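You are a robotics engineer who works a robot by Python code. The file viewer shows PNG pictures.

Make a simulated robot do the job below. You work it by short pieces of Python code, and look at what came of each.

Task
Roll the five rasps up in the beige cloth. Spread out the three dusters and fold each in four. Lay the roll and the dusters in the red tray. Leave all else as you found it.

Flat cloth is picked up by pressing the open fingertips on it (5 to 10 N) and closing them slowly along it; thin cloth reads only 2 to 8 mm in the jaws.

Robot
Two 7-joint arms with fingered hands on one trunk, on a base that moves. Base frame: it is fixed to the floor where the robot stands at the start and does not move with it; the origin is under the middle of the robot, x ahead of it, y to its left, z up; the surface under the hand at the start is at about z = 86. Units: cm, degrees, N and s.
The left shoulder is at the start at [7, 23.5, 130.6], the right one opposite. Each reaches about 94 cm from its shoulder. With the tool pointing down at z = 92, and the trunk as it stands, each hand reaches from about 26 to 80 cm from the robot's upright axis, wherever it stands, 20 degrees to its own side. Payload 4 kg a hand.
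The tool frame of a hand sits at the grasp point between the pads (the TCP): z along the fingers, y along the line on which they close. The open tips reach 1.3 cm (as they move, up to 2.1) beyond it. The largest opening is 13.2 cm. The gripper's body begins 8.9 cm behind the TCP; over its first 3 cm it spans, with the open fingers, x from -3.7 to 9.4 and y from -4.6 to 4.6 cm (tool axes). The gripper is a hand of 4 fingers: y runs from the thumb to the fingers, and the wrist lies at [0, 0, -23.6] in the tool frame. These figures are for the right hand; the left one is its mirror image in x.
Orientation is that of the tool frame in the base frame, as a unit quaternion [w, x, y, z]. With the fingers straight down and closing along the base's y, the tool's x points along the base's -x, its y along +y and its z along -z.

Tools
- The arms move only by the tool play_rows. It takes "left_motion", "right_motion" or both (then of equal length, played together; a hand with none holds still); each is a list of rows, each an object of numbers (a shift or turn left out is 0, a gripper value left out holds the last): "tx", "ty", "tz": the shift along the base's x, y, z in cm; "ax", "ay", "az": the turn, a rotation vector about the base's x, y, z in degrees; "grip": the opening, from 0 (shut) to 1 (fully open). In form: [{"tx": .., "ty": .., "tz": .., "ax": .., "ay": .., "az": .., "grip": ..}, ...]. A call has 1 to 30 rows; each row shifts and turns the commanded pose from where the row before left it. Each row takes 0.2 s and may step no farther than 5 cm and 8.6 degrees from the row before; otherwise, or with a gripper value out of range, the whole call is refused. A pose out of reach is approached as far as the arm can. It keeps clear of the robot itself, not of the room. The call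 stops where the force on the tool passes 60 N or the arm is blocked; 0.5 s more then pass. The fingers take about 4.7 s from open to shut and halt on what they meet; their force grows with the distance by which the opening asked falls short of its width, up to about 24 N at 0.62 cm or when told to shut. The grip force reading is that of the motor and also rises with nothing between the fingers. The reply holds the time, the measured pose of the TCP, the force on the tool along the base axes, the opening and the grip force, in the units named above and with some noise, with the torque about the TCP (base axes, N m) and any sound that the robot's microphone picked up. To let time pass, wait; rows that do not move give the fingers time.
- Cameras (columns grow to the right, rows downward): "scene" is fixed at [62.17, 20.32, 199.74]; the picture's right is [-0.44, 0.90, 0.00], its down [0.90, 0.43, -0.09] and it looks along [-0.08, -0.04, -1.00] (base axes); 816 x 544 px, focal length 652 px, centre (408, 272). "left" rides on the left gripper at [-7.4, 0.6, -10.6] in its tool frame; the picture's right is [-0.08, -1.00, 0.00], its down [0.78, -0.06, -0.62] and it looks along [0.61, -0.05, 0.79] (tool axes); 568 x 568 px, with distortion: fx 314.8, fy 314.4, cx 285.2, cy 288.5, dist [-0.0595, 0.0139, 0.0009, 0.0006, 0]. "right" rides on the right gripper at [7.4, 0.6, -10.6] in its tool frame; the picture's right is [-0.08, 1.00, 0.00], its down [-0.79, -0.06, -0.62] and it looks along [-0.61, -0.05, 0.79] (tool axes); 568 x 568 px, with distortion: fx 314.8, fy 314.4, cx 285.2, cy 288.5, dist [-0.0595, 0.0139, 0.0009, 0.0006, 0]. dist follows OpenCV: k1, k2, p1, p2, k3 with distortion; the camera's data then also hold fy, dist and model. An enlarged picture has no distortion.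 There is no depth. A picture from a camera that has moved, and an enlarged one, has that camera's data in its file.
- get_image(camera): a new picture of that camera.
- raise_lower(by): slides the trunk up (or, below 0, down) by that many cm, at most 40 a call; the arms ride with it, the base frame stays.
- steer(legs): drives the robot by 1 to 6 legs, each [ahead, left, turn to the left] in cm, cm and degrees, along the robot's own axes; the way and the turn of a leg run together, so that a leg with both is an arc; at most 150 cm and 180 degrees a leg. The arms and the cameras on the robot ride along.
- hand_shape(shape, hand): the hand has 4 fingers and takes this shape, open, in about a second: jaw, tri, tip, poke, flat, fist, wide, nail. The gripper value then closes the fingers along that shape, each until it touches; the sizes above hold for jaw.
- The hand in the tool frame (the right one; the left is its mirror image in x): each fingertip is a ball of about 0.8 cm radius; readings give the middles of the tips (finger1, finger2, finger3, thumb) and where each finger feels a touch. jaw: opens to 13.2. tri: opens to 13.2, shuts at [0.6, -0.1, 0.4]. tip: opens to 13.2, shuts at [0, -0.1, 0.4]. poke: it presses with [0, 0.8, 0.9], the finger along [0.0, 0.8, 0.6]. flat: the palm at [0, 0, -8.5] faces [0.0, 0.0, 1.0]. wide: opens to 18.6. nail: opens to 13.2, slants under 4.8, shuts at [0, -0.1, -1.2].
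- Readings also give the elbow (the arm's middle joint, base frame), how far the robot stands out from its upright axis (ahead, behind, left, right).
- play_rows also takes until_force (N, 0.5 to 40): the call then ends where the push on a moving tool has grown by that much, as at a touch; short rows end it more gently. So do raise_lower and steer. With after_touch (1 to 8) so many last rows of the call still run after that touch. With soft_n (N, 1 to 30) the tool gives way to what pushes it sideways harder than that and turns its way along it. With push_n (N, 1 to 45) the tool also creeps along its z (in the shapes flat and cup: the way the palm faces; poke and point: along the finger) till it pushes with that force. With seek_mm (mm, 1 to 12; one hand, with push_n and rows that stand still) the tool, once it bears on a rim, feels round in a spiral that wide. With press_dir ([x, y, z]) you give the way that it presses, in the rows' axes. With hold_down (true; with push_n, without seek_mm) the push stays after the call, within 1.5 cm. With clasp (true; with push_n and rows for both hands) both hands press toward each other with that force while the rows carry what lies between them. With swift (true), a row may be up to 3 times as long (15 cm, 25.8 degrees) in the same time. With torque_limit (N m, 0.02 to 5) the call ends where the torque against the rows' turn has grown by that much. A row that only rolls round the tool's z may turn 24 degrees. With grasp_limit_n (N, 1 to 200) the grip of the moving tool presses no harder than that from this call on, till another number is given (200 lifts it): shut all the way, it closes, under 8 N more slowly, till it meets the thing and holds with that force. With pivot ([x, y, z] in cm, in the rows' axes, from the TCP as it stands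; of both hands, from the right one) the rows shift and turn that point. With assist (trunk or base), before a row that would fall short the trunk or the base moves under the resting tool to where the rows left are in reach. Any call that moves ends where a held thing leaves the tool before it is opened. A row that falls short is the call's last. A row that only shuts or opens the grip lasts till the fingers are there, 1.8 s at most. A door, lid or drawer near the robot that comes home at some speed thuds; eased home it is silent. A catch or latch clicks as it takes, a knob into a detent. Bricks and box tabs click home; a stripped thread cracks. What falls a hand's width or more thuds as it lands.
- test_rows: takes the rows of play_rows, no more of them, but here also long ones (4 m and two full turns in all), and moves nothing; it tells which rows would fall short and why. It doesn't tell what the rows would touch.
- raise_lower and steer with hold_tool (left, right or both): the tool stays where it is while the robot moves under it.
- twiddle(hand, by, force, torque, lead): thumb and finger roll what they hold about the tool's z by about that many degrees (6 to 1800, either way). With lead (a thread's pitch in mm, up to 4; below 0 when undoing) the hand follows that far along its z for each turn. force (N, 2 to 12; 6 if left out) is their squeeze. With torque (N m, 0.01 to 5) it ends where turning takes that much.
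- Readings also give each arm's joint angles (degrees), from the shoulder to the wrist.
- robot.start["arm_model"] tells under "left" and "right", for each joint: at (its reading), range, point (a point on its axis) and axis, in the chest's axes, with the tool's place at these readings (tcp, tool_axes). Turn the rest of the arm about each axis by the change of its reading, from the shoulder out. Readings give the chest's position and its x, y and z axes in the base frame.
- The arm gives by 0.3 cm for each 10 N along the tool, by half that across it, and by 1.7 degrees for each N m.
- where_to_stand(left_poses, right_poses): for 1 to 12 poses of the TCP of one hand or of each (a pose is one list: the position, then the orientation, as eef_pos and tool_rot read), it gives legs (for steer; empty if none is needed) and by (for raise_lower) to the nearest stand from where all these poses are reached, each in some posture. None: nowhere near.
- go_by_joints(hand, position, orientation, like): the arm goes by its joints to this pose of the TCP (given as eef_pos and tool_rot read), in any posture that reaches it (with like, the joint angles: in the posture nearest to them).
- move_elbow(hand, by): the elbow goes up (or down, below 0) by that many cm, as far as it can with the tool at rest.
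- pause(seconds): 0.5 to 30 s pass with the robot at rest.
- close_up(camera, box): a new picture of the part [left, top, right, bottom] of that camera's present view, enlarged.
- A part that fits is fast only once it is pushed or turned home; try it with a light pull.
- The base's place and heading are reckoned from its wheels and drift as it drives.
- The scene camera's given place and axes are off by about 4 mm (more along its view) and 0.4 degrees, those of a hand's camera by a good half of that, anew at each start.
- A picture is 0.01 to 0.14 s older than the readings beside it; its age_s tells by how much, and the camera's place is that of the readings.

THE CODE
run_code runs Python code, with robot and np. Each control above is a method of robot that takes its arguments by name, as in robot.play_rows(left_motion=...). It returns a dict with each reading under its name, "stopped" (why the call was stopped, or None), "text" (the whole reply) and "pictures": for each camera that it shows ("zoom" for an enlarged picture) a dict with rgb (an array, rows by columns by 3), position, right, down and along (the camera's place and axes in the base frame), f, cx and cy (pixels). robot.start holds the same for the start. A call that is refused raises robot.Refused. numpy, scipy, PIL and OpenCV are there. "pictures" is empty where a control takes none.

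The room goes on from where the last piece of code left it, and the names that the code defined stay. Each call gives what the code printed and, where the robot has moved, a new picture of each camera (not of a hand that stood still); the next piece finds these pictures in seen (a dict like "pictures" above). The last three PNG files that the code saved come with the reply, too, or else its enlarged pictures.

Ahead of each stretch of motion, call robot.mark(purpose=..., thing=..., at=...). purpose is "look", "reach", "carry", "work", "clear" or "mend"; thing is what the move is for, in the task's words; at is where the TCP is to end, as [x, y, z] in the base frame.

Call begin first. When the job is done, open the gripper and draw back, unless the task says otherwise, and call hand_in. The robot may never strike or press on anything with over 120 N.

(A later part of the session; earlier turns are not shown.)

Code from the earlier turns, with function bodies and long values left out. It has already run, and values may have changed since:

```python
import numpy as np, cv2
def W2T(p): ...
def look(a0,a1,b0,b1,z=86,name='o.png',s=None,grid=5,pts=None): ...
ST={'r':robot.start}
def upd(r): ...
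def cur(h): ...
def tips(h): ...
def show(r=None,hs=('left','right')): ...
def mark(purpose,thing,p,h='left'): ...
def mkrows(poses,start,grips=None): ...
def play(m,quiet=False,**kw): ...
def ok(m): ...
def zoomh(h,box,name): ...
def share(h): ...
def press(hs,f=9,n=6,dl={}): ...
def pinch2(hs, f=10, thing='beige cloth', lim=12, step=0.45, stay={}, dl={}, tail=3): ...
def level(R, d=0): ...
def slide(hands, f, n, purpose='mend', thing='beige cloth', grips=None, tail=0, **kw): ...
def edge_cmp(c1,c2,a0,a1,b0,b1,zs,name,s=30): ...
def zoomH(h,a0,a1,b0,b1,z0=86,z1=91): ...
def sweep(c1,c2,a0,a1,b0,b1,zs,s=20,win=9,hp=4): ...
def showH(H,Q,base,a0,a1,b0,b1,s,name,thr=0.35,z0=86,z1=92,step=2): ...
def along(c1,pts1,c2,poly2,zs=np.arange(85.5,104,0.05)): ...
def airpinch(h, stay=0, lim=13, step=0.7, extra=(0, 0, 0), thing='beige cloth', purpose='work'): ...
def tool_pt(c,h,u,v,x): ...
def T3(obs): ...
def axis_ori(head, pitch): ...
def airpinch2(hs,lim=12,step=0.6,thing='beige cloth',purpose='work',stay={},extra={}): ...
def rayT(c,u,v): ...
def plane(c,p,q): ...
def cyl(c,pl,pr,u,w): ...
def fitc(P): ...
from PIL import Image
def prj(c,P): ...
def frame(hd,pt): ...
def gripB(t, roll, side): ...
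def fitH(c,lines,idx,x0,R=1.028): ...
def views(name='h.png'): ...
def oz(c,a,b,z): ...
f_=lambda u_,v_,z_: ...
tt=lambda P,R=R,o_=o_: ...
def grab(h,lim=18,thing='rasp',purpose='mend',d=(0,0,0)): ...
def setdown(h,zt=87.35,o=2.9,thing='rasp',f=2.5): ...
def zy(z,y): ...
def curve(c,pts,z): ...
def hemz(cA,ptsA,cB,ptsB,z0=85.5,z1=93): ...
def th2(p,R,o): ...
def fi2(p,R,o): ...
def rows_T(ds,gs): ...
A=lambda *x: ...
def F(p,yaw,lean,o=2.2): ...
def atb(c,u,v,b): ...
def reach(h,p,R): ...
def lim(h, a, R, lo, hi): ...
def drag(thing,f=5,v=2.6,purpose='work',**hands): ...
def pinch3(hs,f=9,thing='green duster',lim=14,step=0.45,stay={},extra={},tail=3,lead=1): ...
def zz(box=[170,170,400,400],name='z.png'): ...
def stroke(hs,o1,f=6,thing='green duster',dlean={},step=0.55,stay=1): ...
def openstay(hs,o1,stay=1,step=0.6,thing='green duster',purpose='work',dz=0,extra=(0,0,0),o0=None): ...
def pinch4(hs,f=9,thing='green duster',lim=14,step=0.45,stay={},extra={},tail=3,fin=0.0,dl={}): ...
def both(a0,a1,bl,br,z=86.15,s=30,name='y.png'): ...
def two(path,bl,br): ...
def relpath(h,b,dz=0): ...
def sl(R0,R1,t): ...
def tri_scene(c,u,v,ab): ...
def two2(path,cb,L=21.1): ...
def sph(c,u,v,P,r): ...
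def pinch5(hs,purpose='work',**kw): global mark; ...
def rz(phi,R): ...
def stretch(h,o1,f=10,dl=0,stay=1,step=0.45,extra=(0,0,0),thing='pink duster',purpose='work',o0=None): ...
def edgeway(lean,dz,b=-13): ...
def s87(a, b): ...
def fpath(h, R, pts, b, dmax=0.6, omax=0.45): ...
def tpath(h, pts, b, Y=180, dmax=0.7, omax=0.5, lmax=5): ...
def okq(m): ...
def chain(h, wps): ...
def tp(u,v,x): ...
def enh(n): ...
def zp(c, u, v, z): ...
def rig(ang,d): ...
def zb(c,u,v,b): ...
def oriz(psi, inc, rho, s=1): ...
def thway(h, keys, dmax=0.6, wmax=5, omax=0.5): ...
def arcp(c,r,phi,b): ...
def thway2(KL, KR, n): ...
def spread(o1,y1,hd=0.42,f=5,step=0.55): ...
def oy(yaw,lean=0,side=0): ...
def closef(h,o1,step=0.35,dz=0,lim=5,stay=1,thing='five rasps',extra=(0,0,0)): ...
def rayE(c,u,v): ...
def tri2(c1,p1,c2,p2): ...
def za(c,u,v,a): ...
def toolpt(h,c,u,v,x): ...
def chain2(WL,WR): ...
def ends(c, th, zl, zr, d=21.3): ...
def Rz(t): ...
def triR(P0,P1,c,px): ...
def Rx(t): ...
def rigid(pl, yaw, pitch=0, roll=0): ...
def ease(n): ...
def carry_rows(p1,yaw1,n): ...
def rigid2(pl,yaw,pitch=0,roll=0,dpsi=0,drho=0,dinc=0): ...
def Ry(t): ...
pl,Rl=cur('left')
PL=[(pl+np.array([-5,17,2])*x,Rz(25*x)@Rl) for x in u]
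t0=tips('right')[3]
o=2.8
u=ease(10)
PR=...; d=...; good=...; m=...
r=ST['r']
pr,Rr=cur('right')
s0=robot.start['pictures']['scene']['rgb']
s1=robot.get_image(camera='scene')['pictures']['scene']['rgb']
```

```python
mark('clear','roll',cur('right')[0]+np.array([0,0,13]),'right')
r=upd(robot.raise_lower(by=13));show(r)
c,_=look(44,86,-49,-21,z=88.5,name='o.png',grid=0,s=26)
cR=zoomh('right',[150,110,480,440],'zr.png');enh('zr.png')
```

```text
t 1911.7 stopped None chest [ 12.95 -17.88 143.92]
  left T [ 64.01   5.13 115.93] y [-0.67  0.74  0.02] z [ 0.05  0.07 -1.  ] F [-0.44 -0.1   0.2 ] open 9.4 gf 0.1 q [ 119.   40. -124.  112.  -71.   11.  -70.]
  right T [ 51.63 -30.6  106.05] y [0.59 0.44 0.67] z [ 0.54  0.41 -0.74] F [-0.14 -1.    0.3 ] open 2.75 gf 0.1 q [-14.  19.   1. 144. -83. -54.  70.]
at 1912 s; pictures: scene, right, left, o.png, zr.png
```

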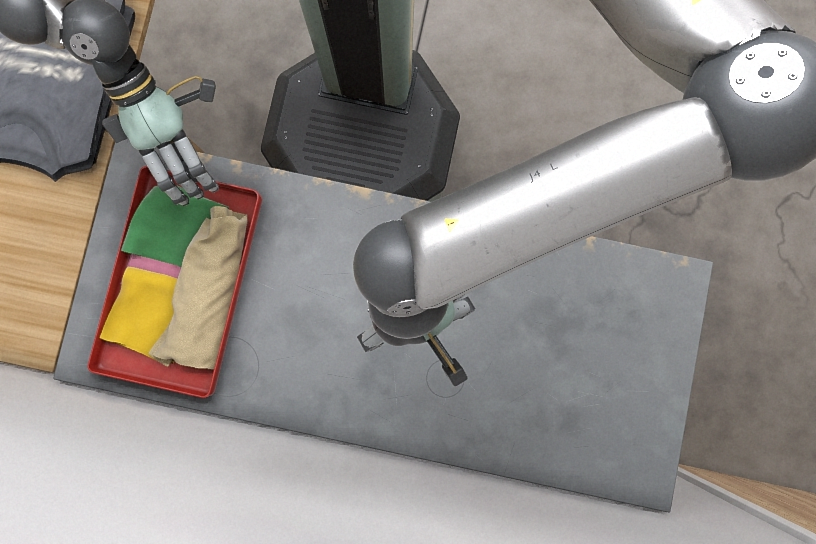

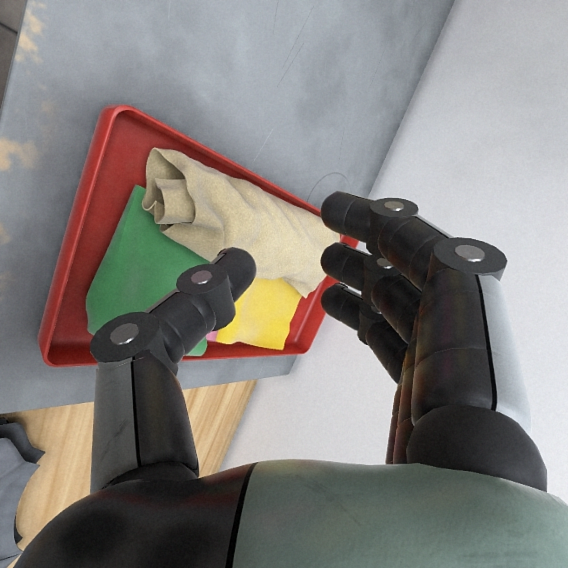

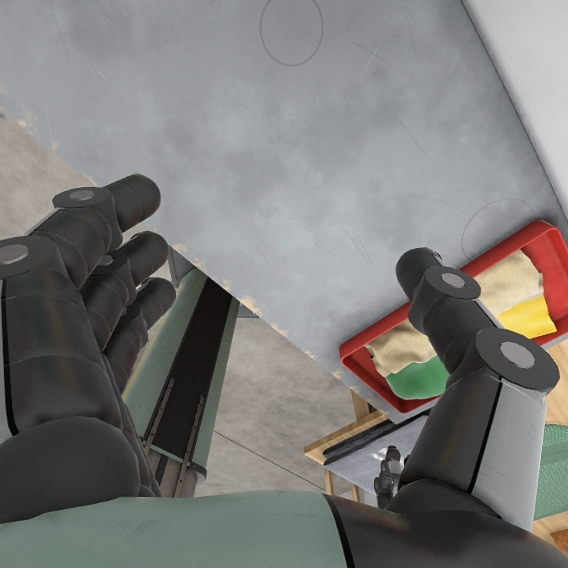

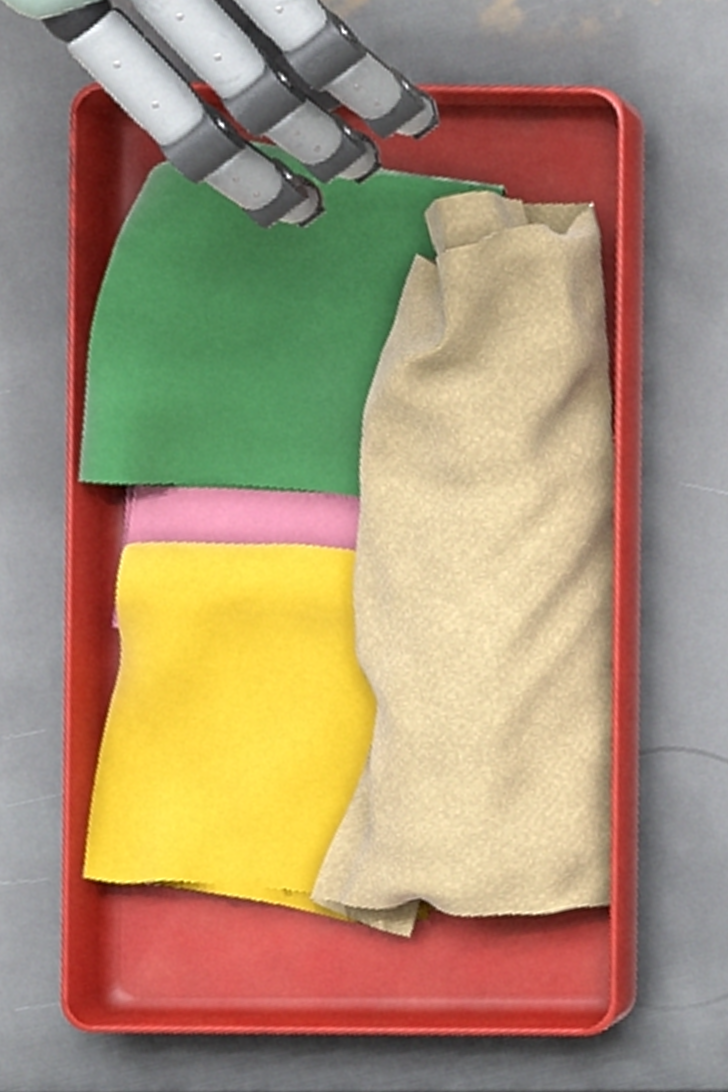

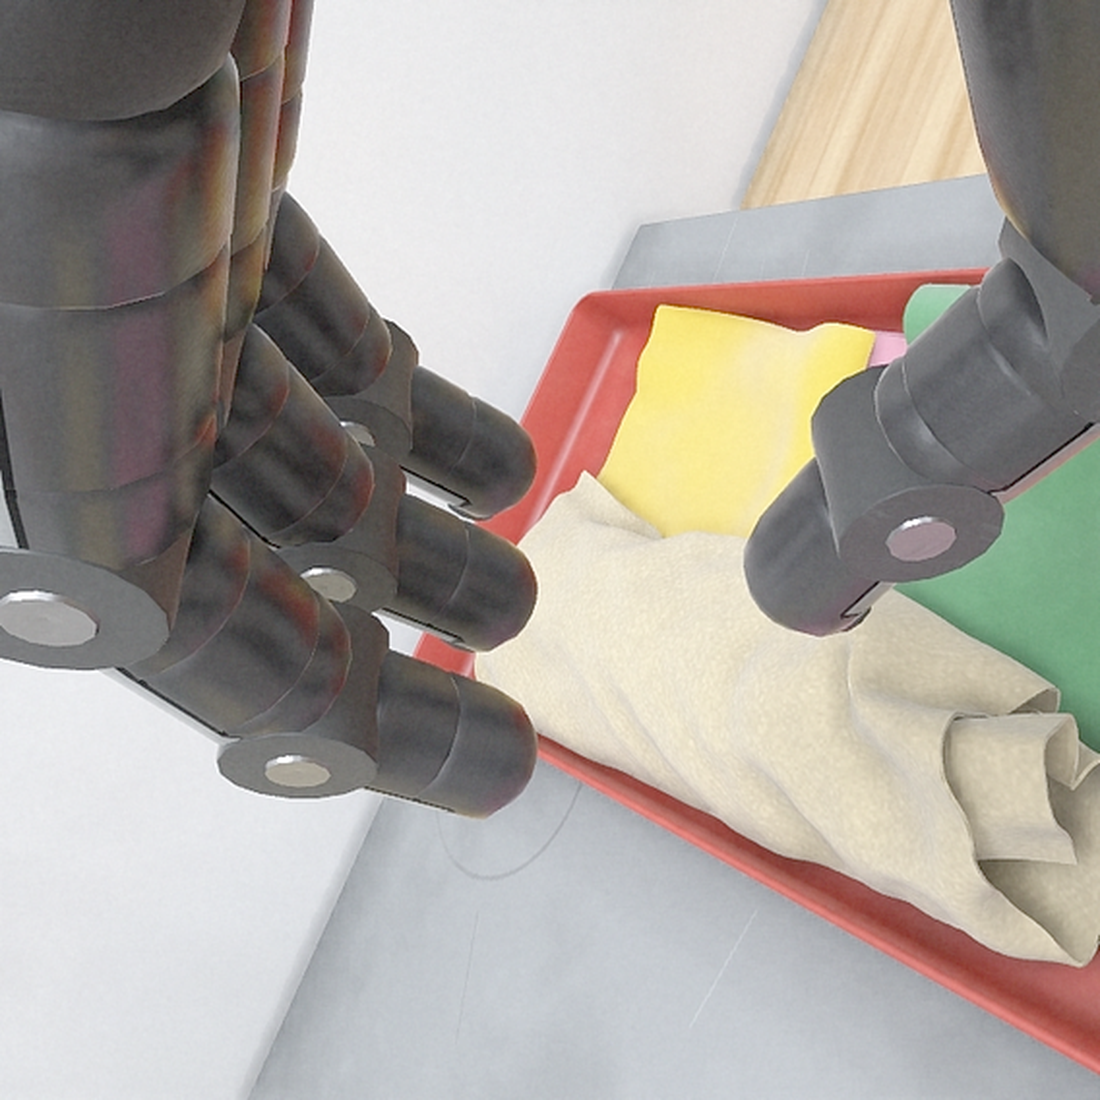

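```python
c0,raw0=look(44,86,-49,-21,z=88.5,name='o0.png',grid=0,s=20)
mark('clear','roll',cur('right')[0],'right')
r=upd(robot.play_rows(right_motion=[{'grip':0.75}]));r=upd(robot.pause(seconds=3));show(r)
c1,raw1=look(44,86,-49,-21,z=88.5,name='o.png',grid=0,s=20)
print(np.abs(raw0[220:].astype(float)-raw1[220:]).mean())
c,_=look(40,90,-60,62,z=86,name='all.png',grid=0,s=11)
cR=zoomh('right',[60,80,380,400],'zr.png');enh('zr.png')
```

```text
t 1916.7 stopped None chest [ 12.94 -17.91 143.92]
  left T [ 63.98   5.06 115.98] y [-0.67  0.74  0.02] z [ 0.05  0.07 -1.  ] F [-0.34  0.29  0.1 ] open 9.4 gf 0.0 q [ 119.   40. -123.  112.  -72.   11.  -70.]
  right T [ 51.61 -30.63 106.1 ] y [0.59 0.44 0.67] z [ 0.54  0.41 -0.74] F [ 0.18 -0.97  0.3 ] open 9.89 gf 0.0 q [-14.  19.   0. 144. -83. -54.  70.]
  >> left_mean force: [-0.33, 0.19, 0.01] | right_mean force: [0.14, -0.91, 0.38]
2.670654761904762
at 1917 s; pictures: scene, right, o.png, all.png, zr.png
```

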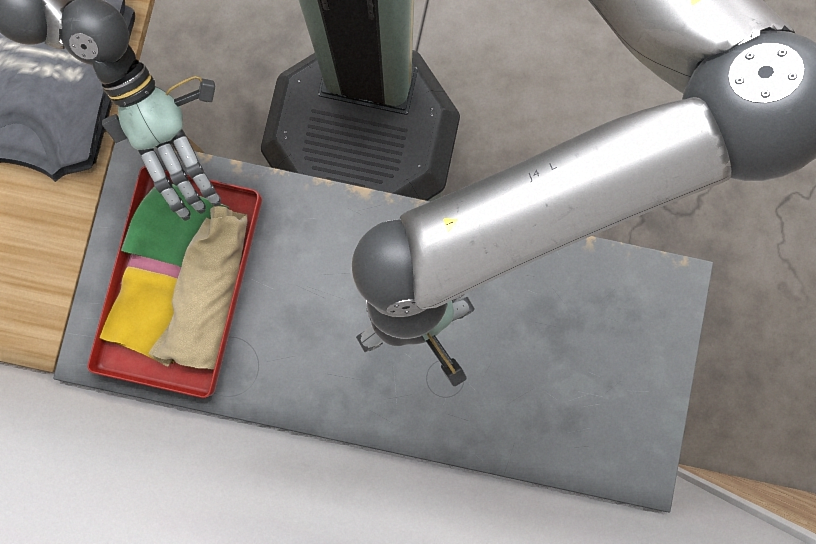

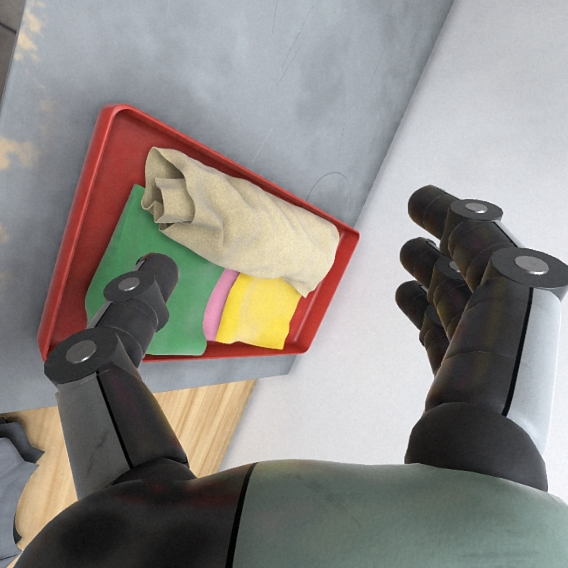

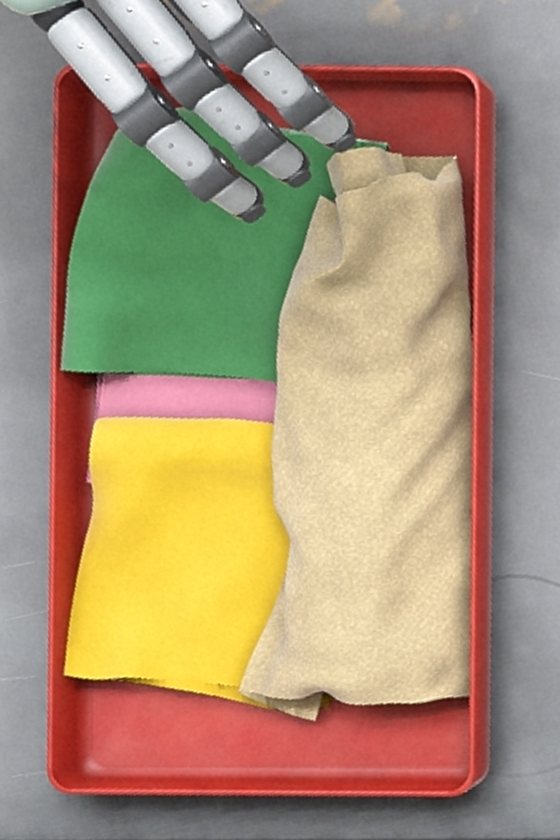

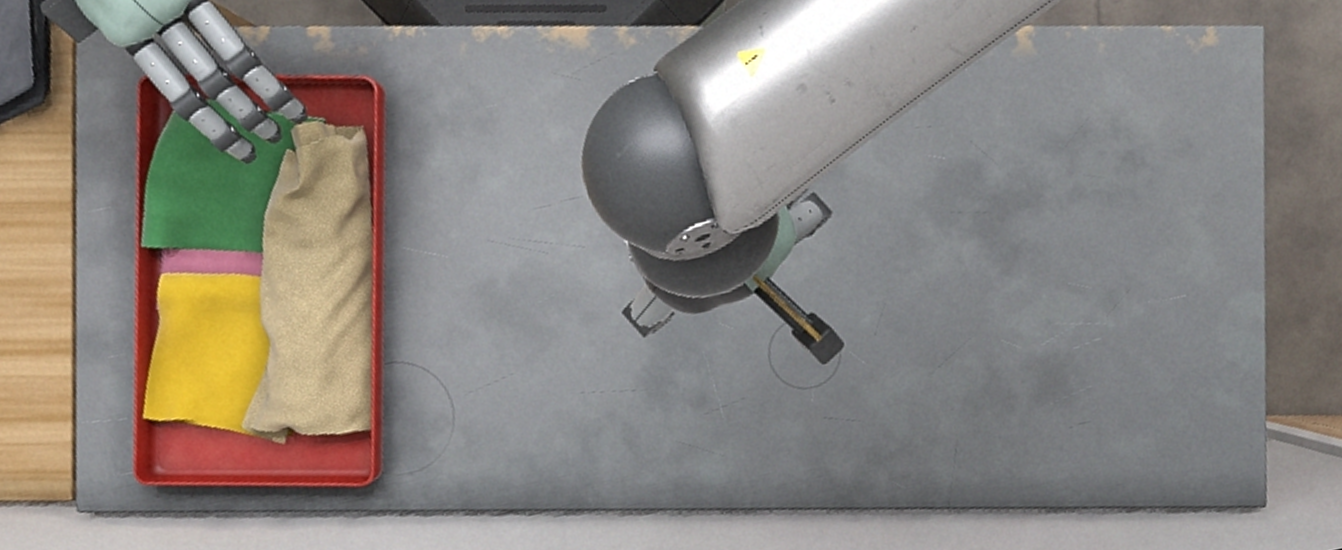

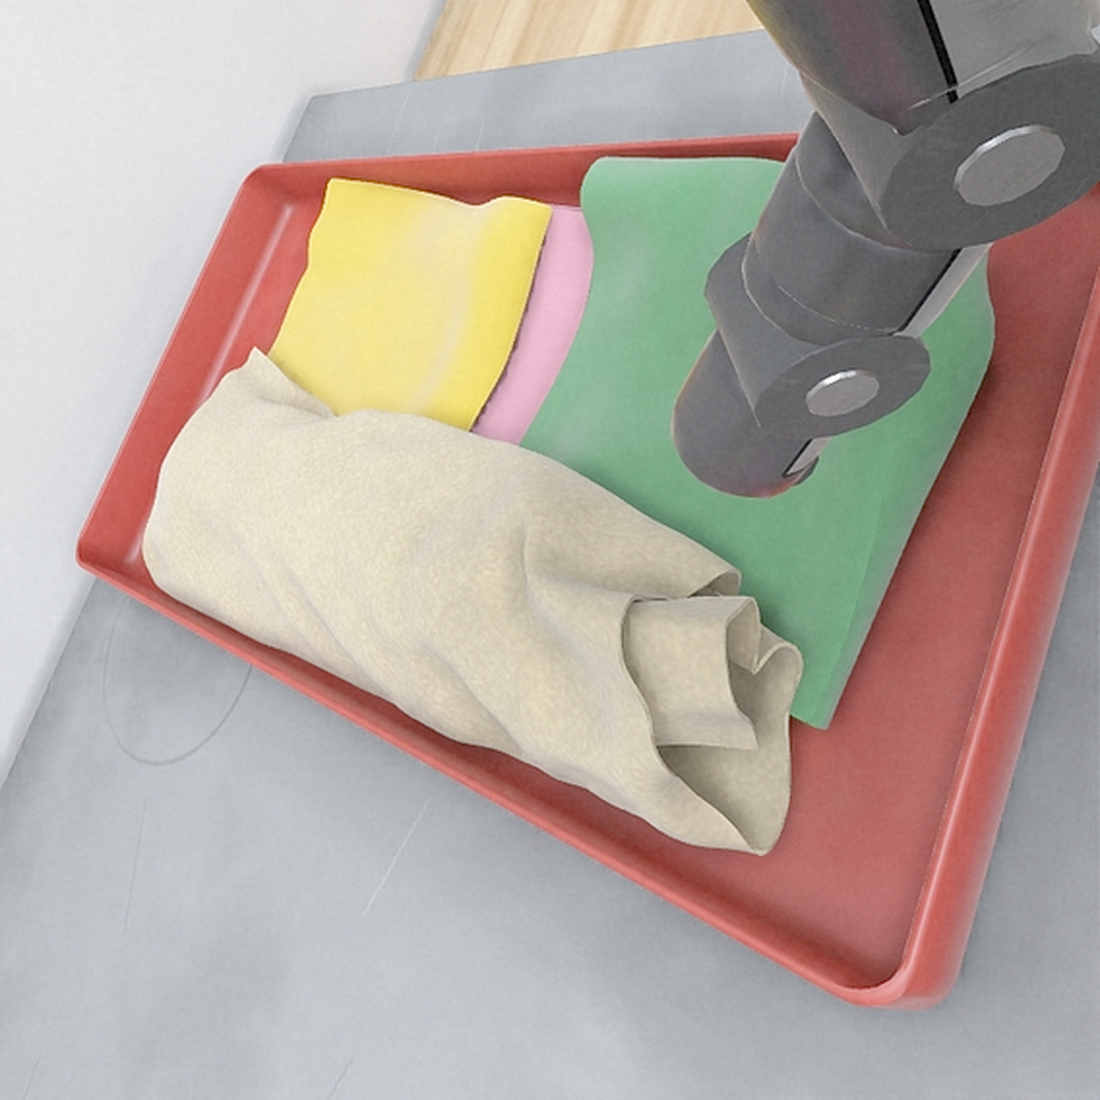

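Request:
hand_in()

```text
Handed in.
```

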